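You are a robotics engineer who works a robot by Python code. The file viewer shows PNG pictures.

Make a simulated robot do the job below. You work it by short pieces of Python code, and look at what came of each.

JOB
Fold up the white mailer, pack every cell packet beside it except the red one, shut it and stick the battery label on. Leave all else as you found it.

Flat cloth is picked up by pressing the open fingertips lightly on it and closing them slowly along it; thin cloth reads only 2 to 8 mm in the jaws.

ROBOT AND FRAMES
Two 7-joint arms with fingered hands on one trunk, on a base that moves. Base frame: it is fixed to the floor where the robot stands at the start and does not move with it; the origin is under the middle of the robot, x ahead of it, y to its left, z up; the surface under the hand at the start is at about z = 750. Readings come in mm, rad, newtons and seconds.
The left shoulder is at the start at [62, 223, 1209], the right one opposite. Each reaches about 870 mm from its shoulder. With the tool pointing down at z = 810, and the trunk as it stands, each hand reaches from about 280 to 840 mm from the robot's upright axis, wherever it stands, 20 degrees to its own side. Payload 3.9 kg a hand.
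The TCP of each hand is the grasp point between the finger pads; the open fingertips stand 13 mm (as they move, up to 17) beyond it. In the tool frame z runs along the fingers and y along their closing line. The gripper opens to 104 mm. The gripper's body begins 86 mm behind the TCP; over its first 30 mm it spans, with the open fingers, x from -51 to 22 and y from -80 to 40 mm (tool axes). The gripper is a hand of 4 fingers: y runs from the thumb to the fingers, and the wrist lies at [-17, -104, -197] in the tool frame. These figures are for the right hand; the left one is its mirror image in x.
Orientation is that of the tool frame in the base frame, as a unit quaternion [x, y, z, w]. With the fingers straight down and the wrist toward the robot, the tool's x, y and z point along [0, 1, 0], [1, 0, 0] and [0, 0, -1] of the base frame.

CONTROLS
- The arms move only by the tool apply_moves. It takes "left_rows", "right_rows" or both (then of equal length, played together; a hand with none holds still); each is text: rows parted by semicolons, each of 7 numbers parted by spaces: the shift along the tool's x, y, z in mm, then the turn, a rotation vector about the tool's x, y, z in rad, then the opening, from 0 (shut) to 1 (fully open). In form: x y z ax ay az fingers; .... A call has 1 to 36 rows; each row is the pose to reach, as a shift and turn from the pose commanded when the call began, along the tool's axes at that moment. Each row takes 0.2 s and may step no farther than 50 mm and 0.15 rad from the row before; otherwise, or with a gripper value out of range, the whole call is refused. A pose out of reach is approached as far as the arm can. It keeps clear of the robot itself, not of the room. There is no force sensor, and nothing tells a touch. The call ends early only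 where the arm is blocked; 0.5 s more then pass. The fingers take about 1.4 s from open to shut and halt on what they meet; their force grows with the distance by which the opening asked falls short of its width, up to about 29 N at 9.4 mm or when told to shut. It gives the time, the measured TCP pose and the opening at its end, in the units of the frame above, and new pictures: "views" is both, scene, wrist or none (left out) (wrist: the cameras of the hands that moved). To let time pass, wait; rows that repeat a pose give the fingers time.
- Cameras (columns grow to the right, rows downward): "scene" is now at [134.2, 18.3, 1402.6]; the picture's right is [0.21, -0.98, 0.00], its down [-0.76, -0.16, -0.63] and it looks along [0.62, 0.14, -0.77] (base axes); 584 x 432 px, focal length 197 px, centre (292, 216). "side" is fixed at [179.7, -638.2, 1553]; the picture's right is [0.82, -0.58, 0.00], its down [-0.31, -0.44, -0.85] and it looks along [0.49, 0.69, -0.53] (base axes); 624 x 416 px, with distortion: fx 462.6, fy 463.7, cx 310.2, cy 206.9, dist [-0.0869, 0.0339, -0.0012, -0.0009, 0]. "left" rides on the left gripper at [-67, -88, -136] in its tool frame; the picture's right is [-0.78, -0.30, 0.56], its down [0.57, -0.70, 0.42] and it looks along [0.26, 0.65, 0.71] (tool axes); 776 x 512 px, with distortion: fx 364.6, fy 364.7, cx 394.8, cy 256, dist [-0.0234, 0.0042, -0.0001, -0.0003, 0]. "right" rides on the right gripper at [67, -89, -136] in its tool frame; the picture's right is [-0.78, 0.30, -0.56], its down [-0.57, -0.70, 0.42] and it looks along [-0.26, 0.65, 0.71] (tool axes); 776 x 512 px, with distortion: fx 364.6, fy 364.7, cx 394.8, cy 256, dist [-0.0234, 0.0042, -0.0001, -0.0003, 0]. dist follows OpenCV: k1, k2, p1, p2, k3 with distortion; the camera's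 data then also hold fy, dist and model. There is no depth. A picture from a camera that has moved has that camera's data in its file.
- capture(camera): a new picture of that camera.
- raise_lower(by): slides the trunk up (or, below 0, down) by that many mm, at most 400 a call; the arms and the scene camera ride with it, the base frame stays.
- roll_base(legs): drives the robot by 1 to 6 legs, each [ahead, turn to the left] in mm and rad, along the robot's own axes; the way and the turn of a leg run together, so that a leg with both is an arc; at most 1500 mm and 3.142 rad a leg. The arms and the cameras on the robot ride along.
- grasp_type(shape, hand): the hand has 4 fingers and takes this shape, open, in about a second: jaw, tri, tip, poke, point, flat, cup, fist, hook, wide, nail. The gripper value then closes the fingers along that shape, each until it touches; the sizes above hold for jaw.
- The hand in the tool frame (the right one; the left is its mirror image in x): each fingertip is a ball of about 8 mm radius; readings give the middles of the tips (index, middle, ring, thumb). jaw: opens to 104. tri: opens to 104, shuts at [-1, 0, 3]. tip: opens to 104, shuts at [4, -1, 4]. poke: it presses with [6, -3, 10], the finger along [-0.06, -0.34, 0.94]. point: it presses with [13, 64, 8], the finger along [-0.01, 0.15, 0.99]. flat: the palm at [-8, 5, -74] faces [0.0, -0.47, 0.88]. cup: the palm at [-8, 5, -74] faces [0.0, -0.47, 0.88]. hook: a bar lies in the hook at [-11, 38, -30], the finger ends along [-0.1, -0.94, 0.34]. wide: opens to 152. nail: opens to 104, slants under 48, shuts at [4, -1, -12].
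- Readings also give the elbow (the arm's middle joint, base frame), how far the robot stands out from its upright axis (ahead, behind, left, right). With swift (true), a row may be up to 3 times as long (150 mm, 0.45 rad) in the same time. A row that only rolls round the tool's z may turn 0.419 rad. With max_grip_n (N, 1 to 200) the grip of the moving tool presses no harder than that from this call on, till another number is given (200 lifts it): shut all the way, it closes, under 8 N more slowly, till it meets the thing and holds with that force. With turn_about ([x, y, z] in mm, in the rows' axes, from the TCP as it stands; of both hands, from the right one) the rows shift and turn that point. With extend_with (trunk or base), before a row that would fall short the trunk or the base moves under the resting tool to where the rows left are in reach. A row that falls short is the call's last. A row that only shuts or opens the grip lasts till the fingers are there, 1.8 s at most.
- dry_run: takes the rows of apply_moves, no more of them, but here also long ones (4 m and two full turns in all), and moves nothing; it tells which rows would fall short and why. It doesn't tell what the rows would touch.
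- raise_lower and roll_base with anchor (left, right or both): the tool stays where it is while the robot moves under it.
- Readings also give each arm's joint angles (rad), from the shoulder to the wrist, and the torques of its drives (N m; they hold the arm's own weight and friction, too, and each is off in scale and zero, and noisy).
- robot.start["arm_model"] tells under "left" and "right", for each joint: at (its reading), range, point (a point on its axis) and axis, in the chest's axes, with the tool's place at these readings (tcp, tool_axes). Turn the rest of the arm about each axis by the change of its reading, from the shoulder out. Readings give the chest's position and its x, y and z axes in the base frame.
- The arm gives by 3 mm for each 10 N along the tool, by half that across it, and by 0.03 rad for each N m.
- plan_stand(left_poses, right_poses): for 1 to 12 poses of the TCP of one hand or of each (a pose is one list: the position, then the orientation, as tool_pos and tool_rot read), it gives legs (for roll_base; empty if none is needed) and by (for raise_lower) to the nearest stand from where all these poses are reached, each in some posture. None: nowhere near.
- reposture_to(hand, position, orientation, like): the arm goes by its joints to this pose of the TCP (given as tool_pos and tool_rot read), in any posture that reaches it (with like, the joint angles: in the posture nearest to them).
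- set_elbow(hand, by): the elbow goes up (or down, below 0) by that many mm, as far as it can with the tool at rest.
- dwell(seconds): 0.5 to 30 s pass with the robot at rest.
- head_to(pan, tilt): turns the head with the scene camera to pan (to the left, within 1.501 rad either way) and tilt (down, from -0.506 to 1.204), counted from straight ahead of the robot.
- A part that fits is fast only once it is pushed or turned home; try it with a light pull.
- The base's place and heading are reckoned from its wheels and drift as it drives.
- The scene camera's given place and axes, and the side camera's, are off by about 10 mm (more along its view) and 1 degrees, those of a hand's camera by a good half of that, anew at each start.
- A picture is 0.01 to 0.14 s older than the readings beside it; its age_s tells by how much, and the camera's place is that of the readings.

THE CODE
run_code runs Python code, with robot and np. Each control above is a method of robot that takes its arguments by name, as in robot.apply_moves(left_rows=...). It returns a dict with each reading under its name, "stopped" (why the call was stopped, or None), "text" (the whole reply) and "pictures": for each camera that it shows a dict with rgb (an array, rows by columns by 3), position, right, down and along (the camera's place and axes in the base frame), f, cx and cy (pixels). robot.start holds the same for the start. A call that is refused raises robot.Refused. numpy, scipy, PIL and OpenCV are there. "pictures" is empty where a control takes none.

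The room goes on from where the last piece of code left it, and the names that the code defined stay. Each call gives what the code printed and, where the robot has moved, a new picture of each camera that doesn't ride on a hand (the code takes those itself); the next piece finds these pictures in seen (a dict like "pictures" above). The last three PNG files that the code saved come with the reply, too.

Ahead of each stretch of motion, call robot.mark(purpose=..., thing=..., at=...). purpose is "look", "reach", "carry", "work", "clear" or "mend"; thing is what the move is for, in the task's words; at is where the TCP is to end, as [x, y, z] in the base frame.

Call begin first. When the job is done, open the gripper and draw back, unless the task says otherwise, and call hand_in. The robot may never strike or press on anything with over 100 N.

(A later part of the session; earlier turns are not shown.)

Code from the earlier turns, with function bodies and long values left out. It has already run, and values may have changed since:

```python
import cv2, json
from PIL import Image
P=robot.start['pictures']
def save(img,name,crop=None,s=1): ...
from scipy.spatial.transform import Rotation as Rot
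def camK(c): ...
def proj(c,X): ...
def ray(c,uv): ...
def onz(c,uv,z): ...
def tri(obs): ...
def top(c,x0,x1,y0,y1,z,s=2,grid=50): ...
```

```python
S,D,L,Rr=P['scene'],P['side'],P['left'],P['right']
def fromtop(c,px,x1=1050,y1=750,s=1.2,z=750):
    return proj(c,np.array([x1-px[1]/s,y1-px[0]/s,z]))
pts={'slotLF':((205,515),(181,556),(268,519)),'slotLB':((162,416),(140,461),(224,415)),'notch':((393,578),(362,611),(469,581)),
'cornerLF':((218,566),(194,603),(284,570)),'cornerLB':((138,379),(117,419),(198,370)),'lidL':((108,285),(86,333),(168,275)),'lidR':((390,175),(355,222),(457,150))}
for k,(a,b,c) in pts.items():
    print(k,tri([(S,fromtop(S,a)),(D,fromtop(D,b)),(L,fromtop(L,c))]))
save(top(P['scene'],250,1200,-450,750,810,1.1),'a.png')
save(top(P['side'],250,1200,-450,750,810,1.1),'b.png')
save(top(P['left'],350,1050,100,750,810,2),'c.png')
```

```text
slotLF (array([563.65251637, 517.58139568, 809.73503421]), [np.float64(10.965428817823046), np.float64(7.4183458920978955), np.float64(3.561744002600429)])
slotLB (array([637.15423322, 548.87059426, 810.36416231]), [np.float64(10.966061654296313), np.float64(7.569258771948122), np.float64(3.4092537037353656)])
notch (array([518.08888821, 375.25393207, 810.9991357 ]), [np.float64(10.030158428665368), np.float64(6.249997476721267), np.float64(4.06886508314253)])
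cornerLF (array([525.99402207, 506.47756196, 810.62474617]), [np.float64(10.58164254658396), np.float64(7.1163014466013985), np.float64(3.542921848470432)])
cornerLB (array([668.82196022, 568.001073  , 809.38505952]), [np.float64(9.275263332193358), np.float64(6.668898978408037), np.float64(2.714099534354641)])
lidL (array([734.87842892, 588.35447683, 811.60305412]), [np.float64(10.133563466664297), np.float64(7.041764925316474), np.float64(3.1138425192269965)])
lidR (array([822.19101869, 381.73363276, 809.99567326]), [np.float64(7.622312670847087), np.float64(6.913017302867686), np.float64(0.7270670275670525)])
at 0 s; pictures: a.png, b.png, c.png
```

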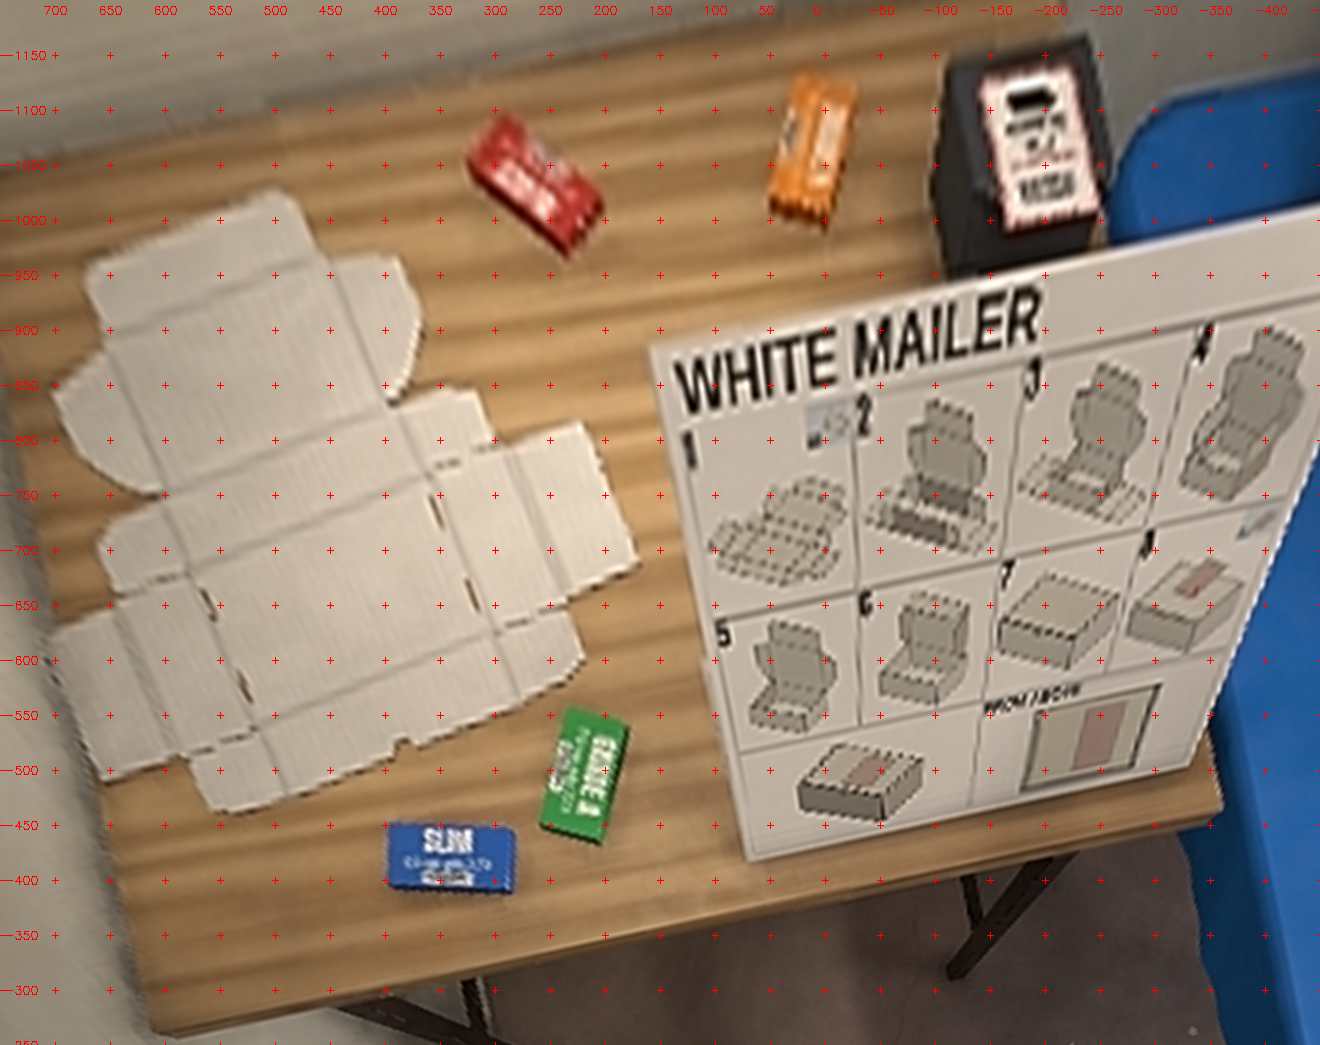

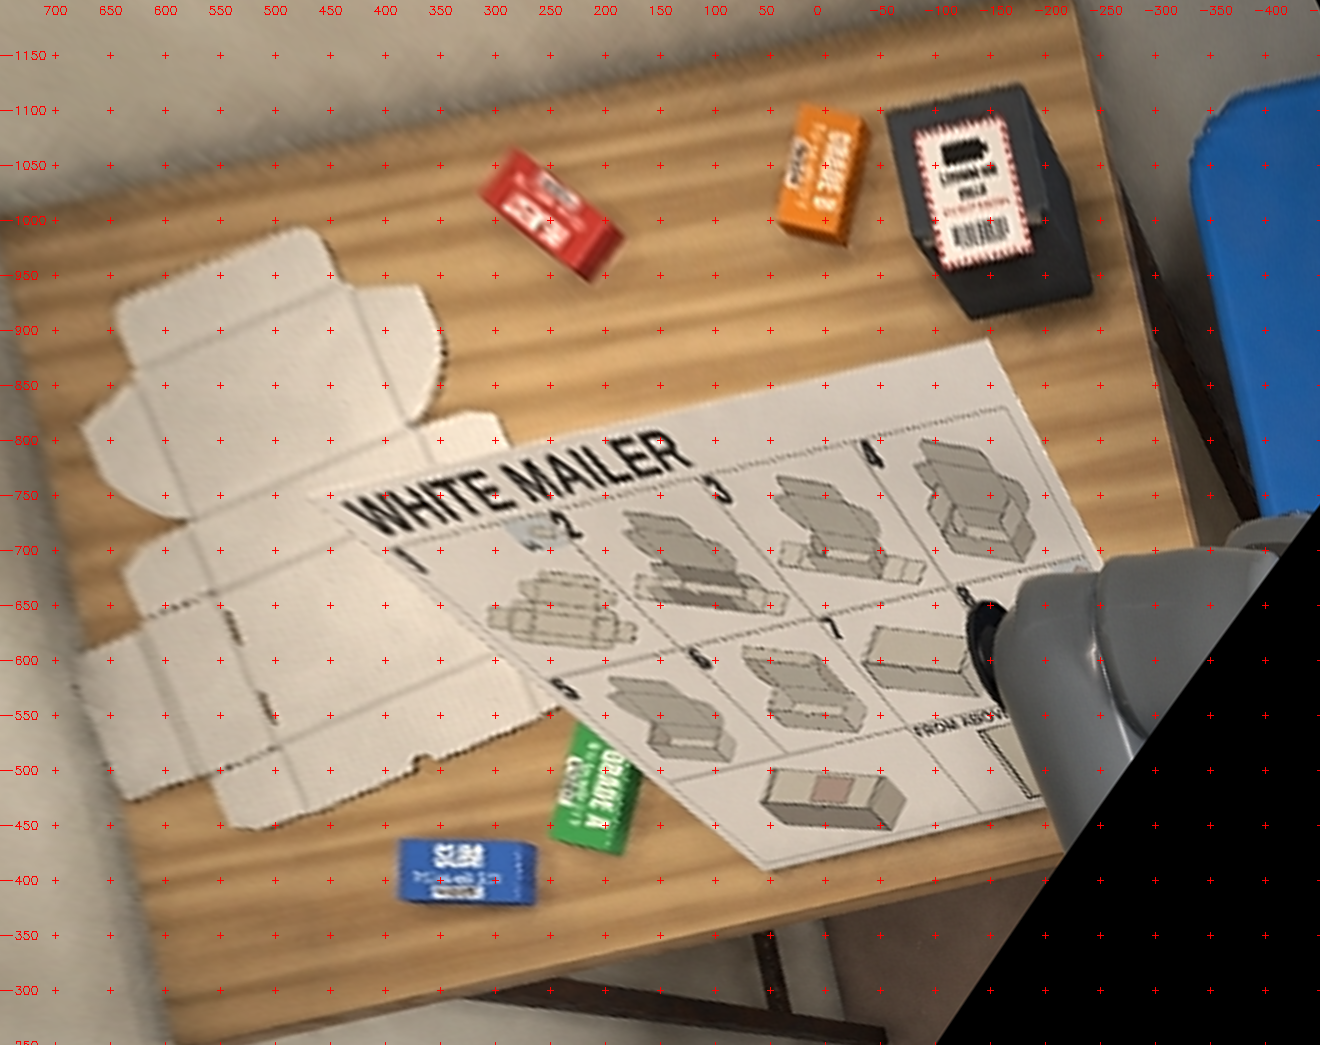

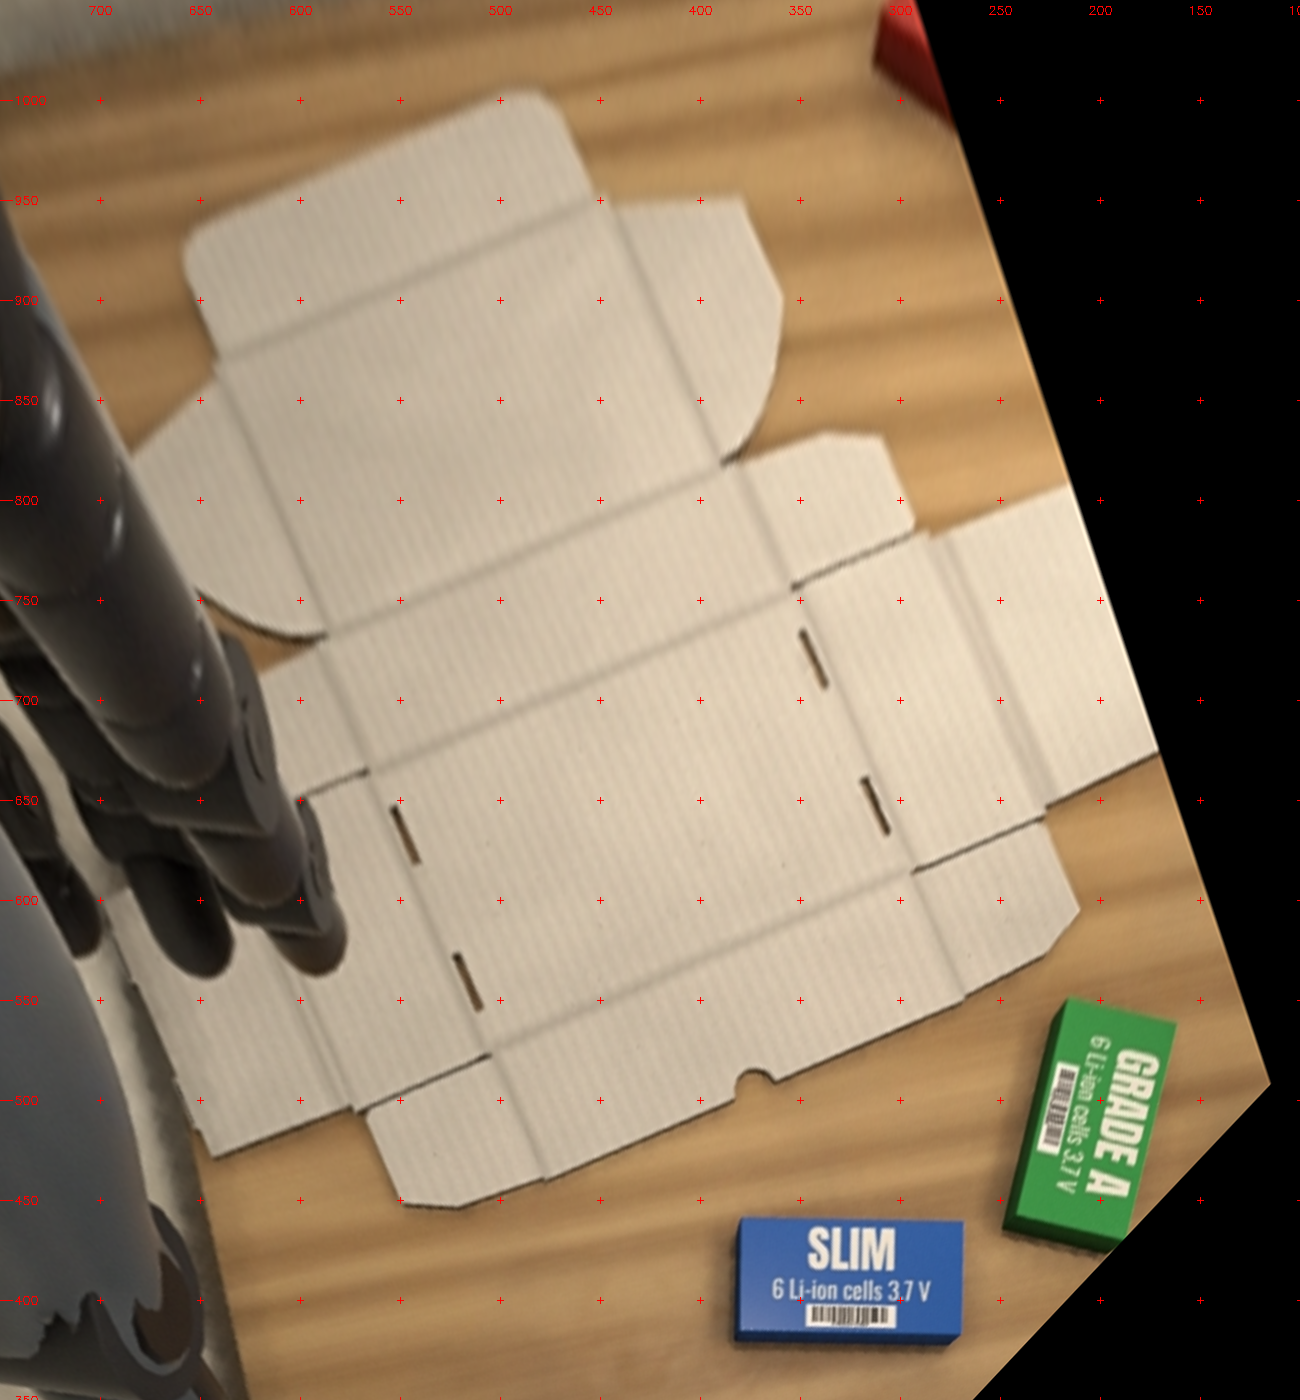

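```python
save(S['rgb'],'a.png',(0,0,292,432),3)
save(S['rgb'],'b.png',(100,240,460,432),4)
save(D['rgb'],'c.png',None,2.5)
print(tri([(S,(297,171.5)),(D,(255,197))]),tri([(S,(448.5,172.3)),(D,(437.5,289.5))]))
print(tri([(S,(295.3,263.3)),(D,(212.5,326))]))
print(onz(Rr,[(290/2,560/2),(461/2,276/2),(305/2,685/2)],808))
```

```text
(array([ 558.59414036,   96.67997198, 1062.40192529]), [np.float64(3.1729585834561496), np.float64(3.1729585834559746)]) (array([ 655.84905169, -311.00021877, 1056.77917515]), [np.float64(0.4553403581757418), np.float64(0.45534035817593344)])
(array([418.660957  ,  69.25879917, 794.84380015]), [np.float64(5.5314850809000955), np.float64(5.531485080900074)])
[[ 515.52970374 -360.75302671  808.        ]
 [ 698.20095023 -319.39890485  808.        ]
 [ 476.80774744 -396.89912055  808.        ]]
at 0 s; pictures: a.png, b.png, c.png
```

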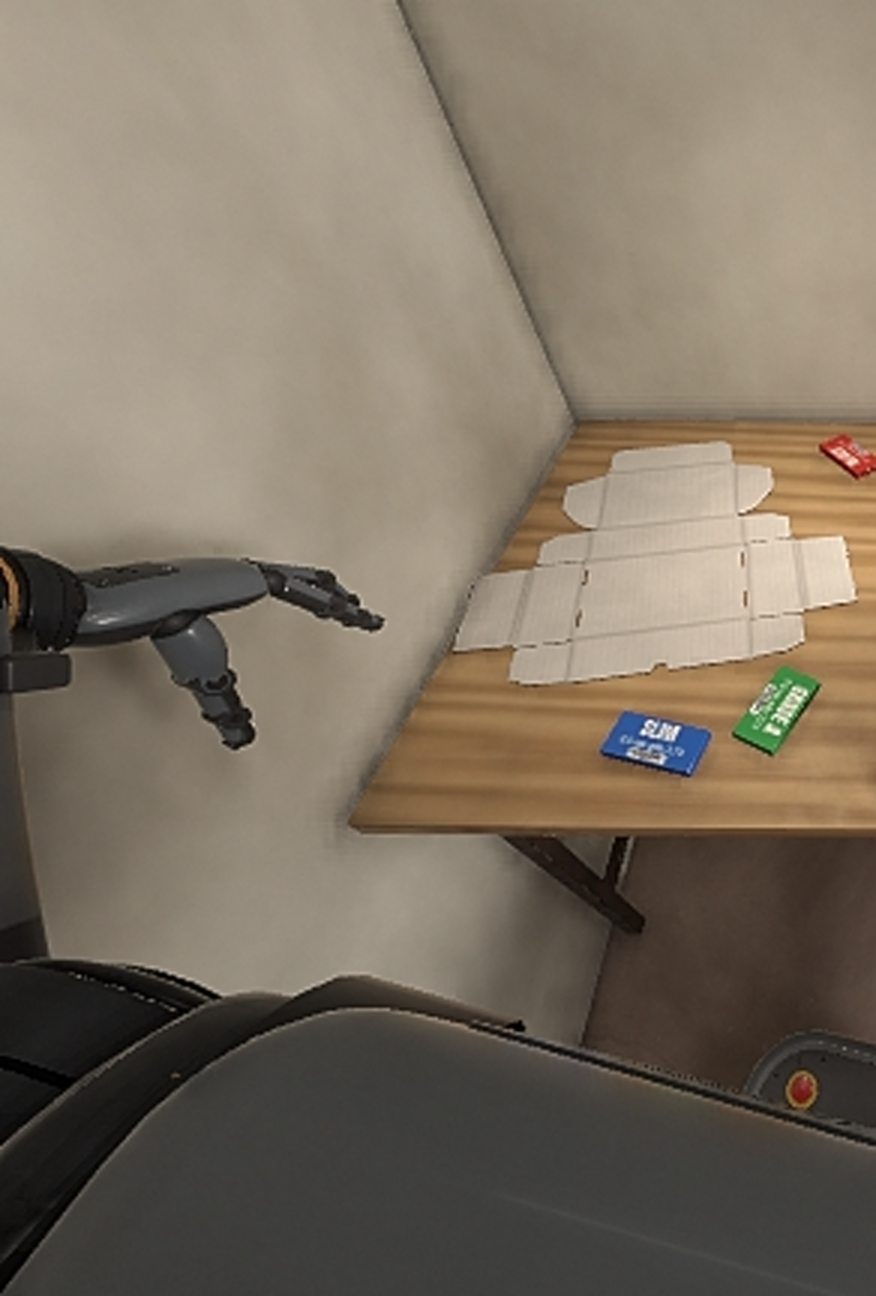

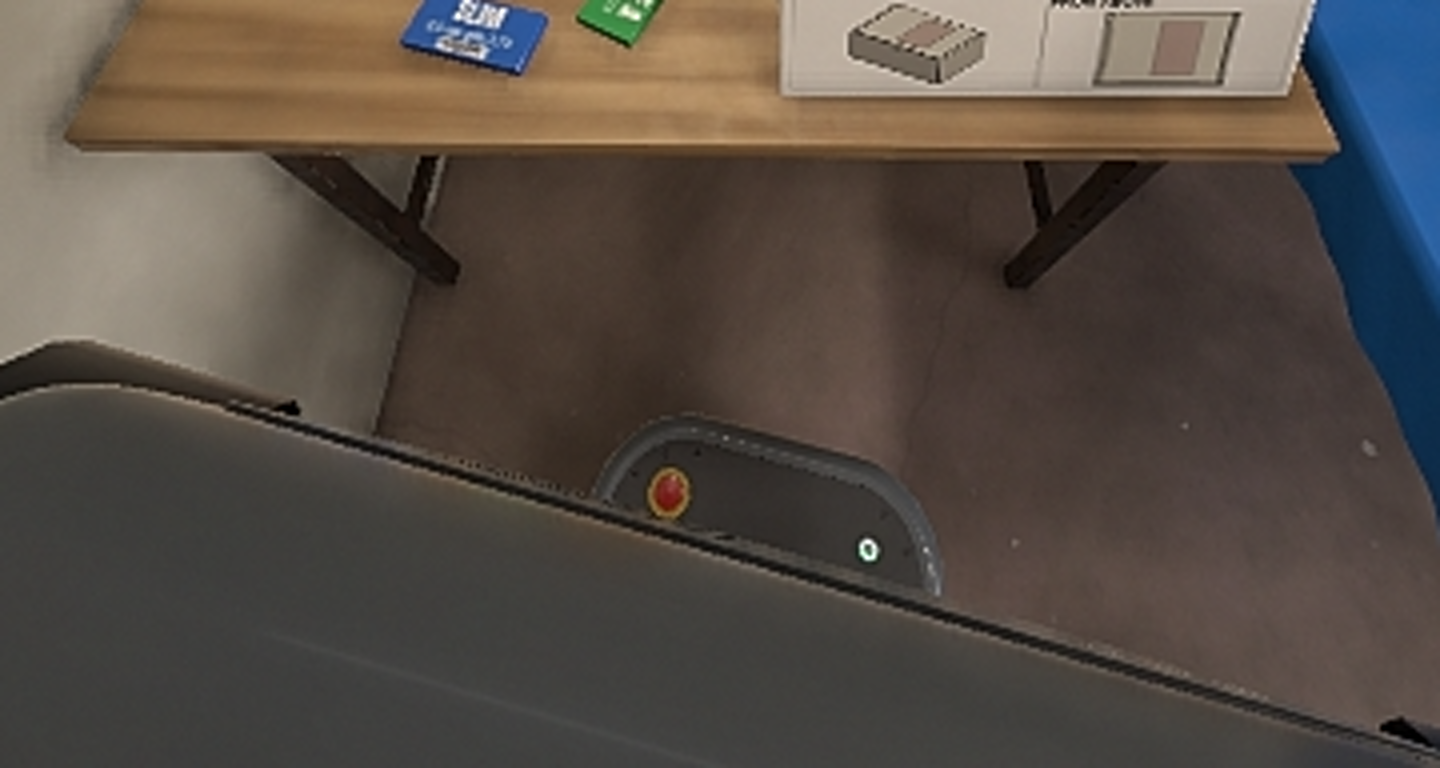

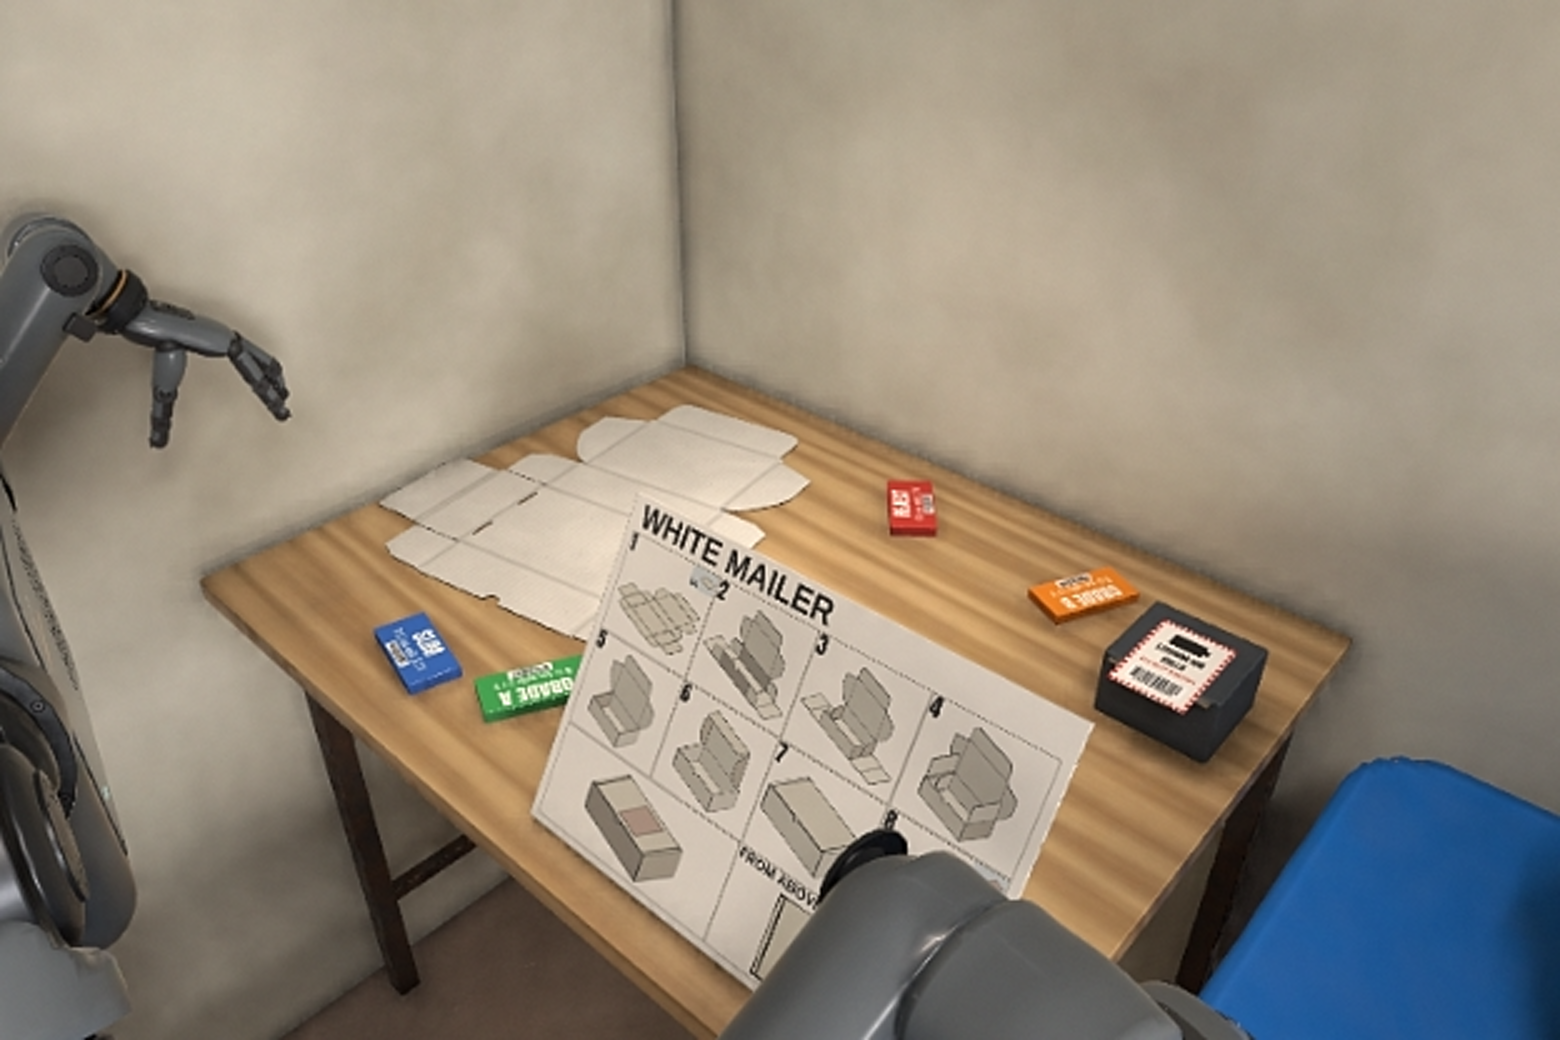

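```python
th=0.215
Rt=np.array([[np.cos(th),np.sin(th),0],[-np.sin(th),np.cos(th),0],[0,0,1]])
np.set_printoptions(precision=1,suppress=True,linewidth=150)
print('wall floor',onz(S,[(194,347.5),(211.7,280)],0)@Rt.T, onz(D,[(290/2.5,1035/2.5),(510/2.5,880/2.5)],0)@Rt.T)
X,e=tri([(S,(577/3,421/3)),(D,(688/2.5,363/2.5))]);print('corner',Rt@X,e)
X,e=tri([(S,(400/3,2/3)),(D,(688/2.5,363/2.5))]);
print('table FL',onz(S,[(66/4+100,135/4+240)],808)@Rt.T,onz(D,[(202/2.5,582/2.5)],808)@Rt.T,onz(L,[(957/2,1015/2)],808)@Rt.T)
print('table FR',onz(S,[(1339/4+100,148/4+240)],808)@Rt.T,onz(Rr,[(305/2,685/2)],808)@Rt.T)
print('table BR',onz(D,[(1353/2.5,638/2.5)],808)@Rt.T)
print('table BL',onz(D,[(688/2.5,365/2.5)],808)@Rt.T,onz(S,[(577/3,421/3)],808)@Rt.T)
# vertical corner line: intersect the planes
def vplane(c,a,b):
    p,v=ray(c,[a,b]); 
    return p[:2],v[:,:2]/np.linalg.norm(v[:,:2],axis=1,keepdims=True)
p1,v1=vplane(S,(400/3,2/3),(570/3,410/3));p2,v2=vplane(D,(672/2.5,5/2.5),(686/2.5,350/2.5));print(v1,v2)
t=np.linalg.solve(np.c_[v1.mean(0),-v2.mean(0)],p2-p1);print(Rt[:2,:2]@(p1+t[0]*v1.mean(0)))
print('card',np.array([[558.6,96.7,1062],[655.8,-311,1057],[412,69,808],[515,-360,808],[698,-319,808]])@Rt.T)
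print('base',onz(S,[(590/4+100,500/4+240),(690/4+100,412/4+240),(870/4+100,458/4+240),(942/4+100,590/4+240)],250))
print('legs',onz(S,[(452/4+100,283/4+240),(1017/4+100,288/4+240)],0)@Rt.T)
print('blank',np.array([[523,505,0],[614,293,0],[757,353,0],[665,566,0]])@Rt.T)
help(robot)
```

```text
wall floor [[274.9 571.7   0. ]
 [684.7 572.1   0. ]] [[289.3 553.8   0. ]
 [697.8 553.1   0. ]]
corner [1153.6  542.1  811. ] [np.float64(10.229010760815969), np.float64(10.229010760815985)]
table FL [[388.2 540.7 808. ]] [[369.1 517.6 808. ]] [[369.1 534.6 808. ]]
table FR [[ 377.5 -454.5  808. ]] [[ 381.2 -489.5  808. ]]
table BR [[1143.2 -475.3  808. ]]
table BL [[1135.2  525.2  808. ]] [[1179.1  555.5  808. ]]
[[0.8 0.7]
 [0.8 0.7]] [[0.5 0.9]
 [0.5 0.9]]
[1147.8  541.4]
card [[ 566.4  -24.7 1062. ]
 [ 574.4 -443.8 1057. ]
 [ 417.2  -20.5  808. ]
 [ 426.3 -461.6  808. ]
 [ 613.9 -460.6  808. ]]
base [[ 135.4  231.   250. ]
 [ 244.   141.   250. ]
 [ 245.   -82.6  250. ]
 [ 143.2 -176.1  250. ]]
legs [[ 477.5  510.2    0. ]
 [ 469.8 -419.8    0. ]]
blank [[618.7 381.8   0. ]
 [662.4 155.3   0. ]
 [814.9 183.4   0. ]
 [770.4 411.1   0. ]]
Help on Robot in module __main__ object:

class Robot(builtins.object)
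 |  Methods defined here:
 |
 |  __getattr__(self, name)
 |
 |  __init__(self)
 |      Initialize self.  See help(type(self)) for accurate signature.
 |
 |  ----------------------------------------------------------------------
 |  Data descriptors defined here:
 |
 |  __dict__
 |      dictionary for instance variables
 |
 |  __weakref__
 |      list of weak references to the object
 |
 |  ----------------------------------------------------------------------
 |  Data and other attributes defined here:
 |
 |  Refused = <class '__main__.Refused'>
at 0 s; pictures: none, as the robot has not moved
```

```python
AM=robot.start['arm_model']
def fk(hand,q,chest=np.eye(4)):
    m=AM[hand]; T=np.eye(4); pts=[];axs=[]
    for i in range(7):
        a=np.array(m['axis'][i],float);a/=np.linalg.norm(a);p=np.array(m['point'][i],float)
        W=chest@T
        pts.append(W[:3,:3]@p+W[:3,3]);axs.append(W[:3,:3]@a)
        R=Rot.from_rotvec(a*(q[i]-m['at'][i])).as_matrix()
        E=np.eye(4);E[:3,:3]=R;E[:3,3]=p-R@p
        T=T@E
    E=np.eye(4);E[:3,:3]=Rot.from_matrix(np.array(m['tool_axes']).T).as_matrix();E[:3,3]=m['tcp']
    return chest@T@E,np.array(pts),np.array(axs)
def plane_view(c,o,a,b,ra,rb,s=4,grid=20):
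    A,B=np.meshgrid(np.arange(ra[0],ra[1],1/s),np.arange(rb[0],rb[1],1/s))
    X=np.array(o)+A[...,None]*np.array(a)+B[...,None]*np.array(b)
    uv=proj(c,X).astype(np.float32)
    im=cv2.remap(c['rgb'],uv[...,0],uv[...,1],cv2.INTER_CUBIC)
    if grid:
      for i in range(int(np.ceil(ra[0]/grid))*grid,int(ra[1]),grid):
        cv2.putText(im,str(i),(int((i-ra[0])*s)-10,12),0,0.4,(255,0,0),1)
        for j in range(int(np.ceil(rb[0]/grid))*grid,int(rb[1]),grid):
            cv2.drawMarker(im,(int((i-ra[0])*s),int((j-rb[0])*s)),(255,0,0),cv2.MARKER_CROSS,5,1)
      for j in range(int(np.ceil(rb[0]/grid))*grid,int(rb[1]),grid):
        cv2.putText(im,str(j),(0,int((j-rb[0])*s)+4),0,0.4,(255,0,0),1)
    return im
o=np.array(robot.start['left_tool_pos'])+[0,-10,0]
save(plane_view(D,o,[1,0,0],[0,0,-1],(-180,100),(-260,40)),'a.png')
save(plane_view(S,o,[1,0,0],[0,0,-1],(-180,100),(-260,40)),'b.png')
r=robot.dry_run(left_rows="-100 0 0 0 0 0 1; -200 50 0 0 0 0 1")
print(r)
```

```text
{'stopped': None, 'text': 'left hand would fall short: row 1, 2 (row 1: joint 4 at its end (1 is at the shoulder); short by 58.0 mm and 0.0 rad; another posture of the arm reaches the last pose; with extend_with the robot looks for a place from which the rows are in reach)\nleft fingertips at the last pose, as now bent (base frame): [[418.0, 307.0, 1017.0], [419.0, 330.0, 1016.0], [419.0, 354.0, 1020.0], [299.0, 319.0, 1019.0]]', 'left hand would fall short': 'row 1, 2 (row 1: joint 4 at its end (1 is at the shoulder); short by 58.0 mm and 0.0 rad; another posture of the arm reaches the last pose; with extend_with the robot looks for a place from which the rows are in reach)', 'left fingertips at the last pose, as now bent (base frame)': [[418.0, 307.0, 1017.0], [419.0, 330.0, 1016.0], [419.0, 354.0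, 1020.0], [299.0, 319.0, 1019.0]], 'pictures': {}}
at 0 s; pictures: scene, side, a.png, b.png
```

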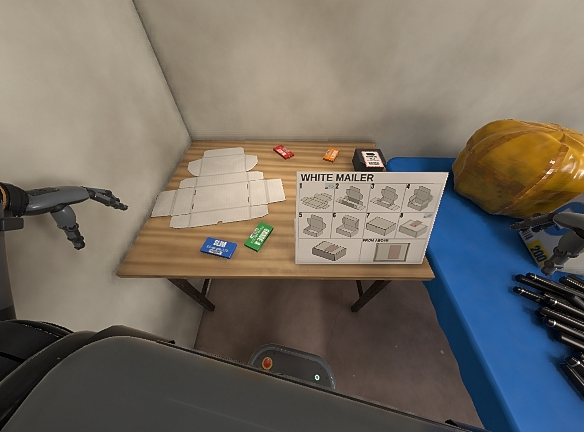

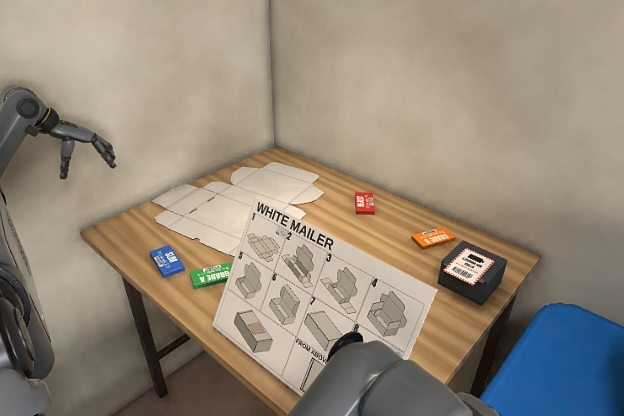

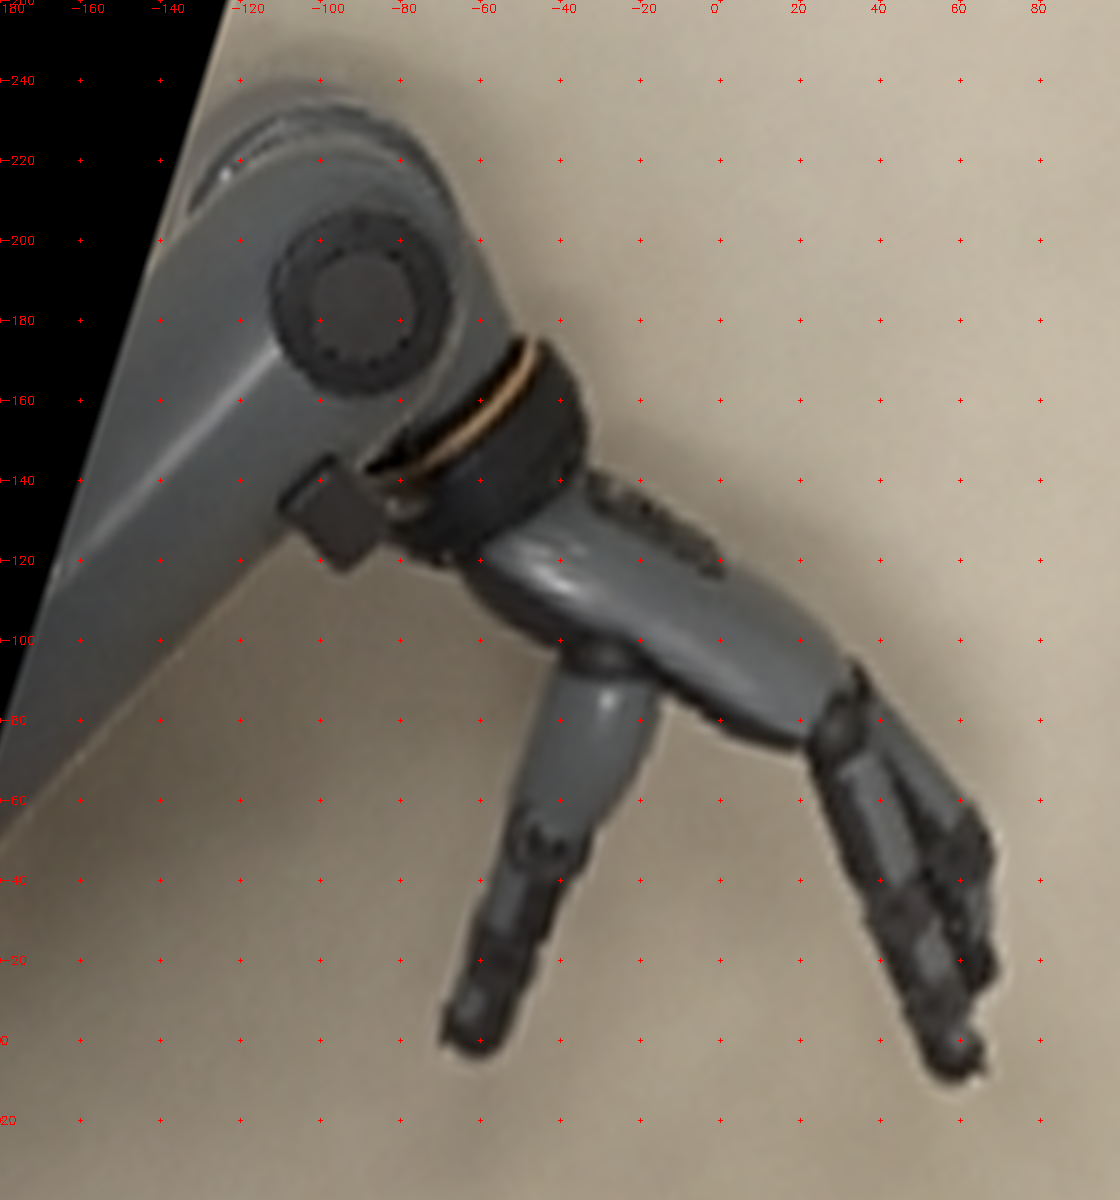

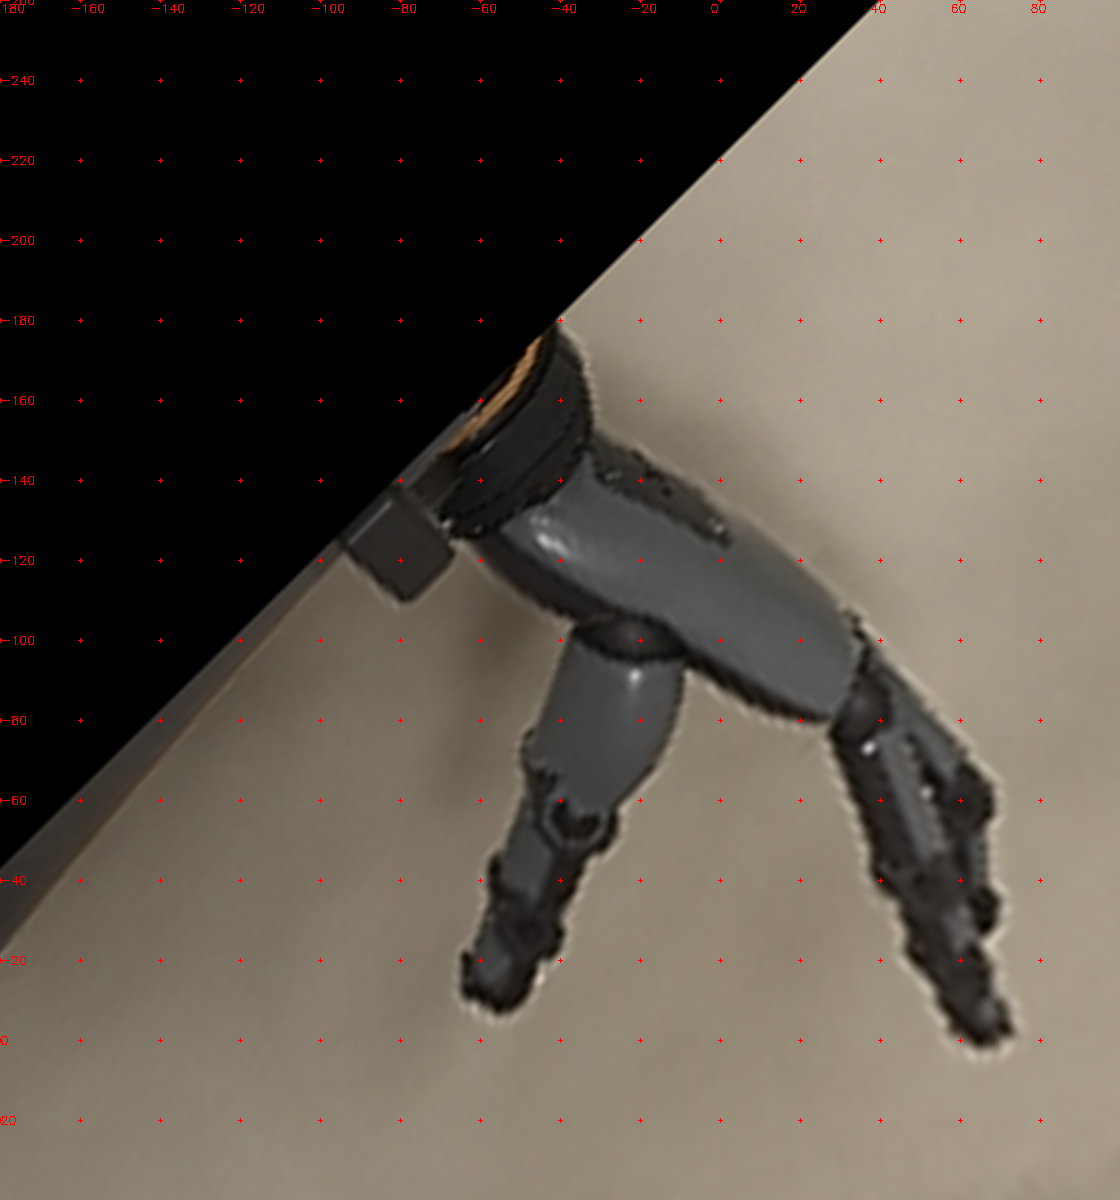

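```python
for uv in [(0,480),(60,640),(100,740),(135,880),(105,948),(132,1010),(120,1038)]:
    p,v=ray(D,[(uv[0]/2.5,uv[1]/2.5)]);v=v[0]
    print(uv,[ (p+v*(y-p[1])/v[1]).round() for y in (-100,0,100)])
save(D['rgb'],'a.png',(0,170,160,416),5)
print(robot.plan_stand(left_poses=[[620,500,830,0.707,0.707,0,0]],right_poses=[[880,350,830,0.707,0.707,0,0]]))
```

```text
(0, 480) [array([ 145., -100., 1306.]), array([ 139.,    0., 1260.]), array([ 133.,  100., 1214.])]
(60, 640) [array([ 143., -100., 1219.]), array([ 136.,    0., 1157.]), array([ 130.,  100., 1094.])]
(100, 740) [array([ 142., -100., 1155.]), array([ 135.,    0., 1081.]), array([ 128.,  100., 1007.])]
(135, 880) [array([ 130., -100., 1058.]), array([121.,   0., 966.]), array([112., 100., 874.])]
(105, 948) [array([ 103., -100., 1019.]), array([ 89.,   0., 920.]), array([ 75., 100., 821.])]
(132, 1010) [array([ 101., -100.,  964.]), array([ 86.,   0., 855.]), array([ 72., 100., 745.])]
(120, 1038) [array([  89., -100.,  947.]), array([ 72.,   0., 834.]), array([ 55., 100., 721.])]
{'stopped': None, 'text': 'legs: [[0.0, 0.644], [375.0, 0.0], [0.0, -0.382]]\nby: 0.0', 'legs': [[0.0, 0.644], [375.0, 0.0], [0.0, -0.382]], 'by': 0.0, 'pictures': {}}
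at 0 s; pictures: scene, side, a.png
```

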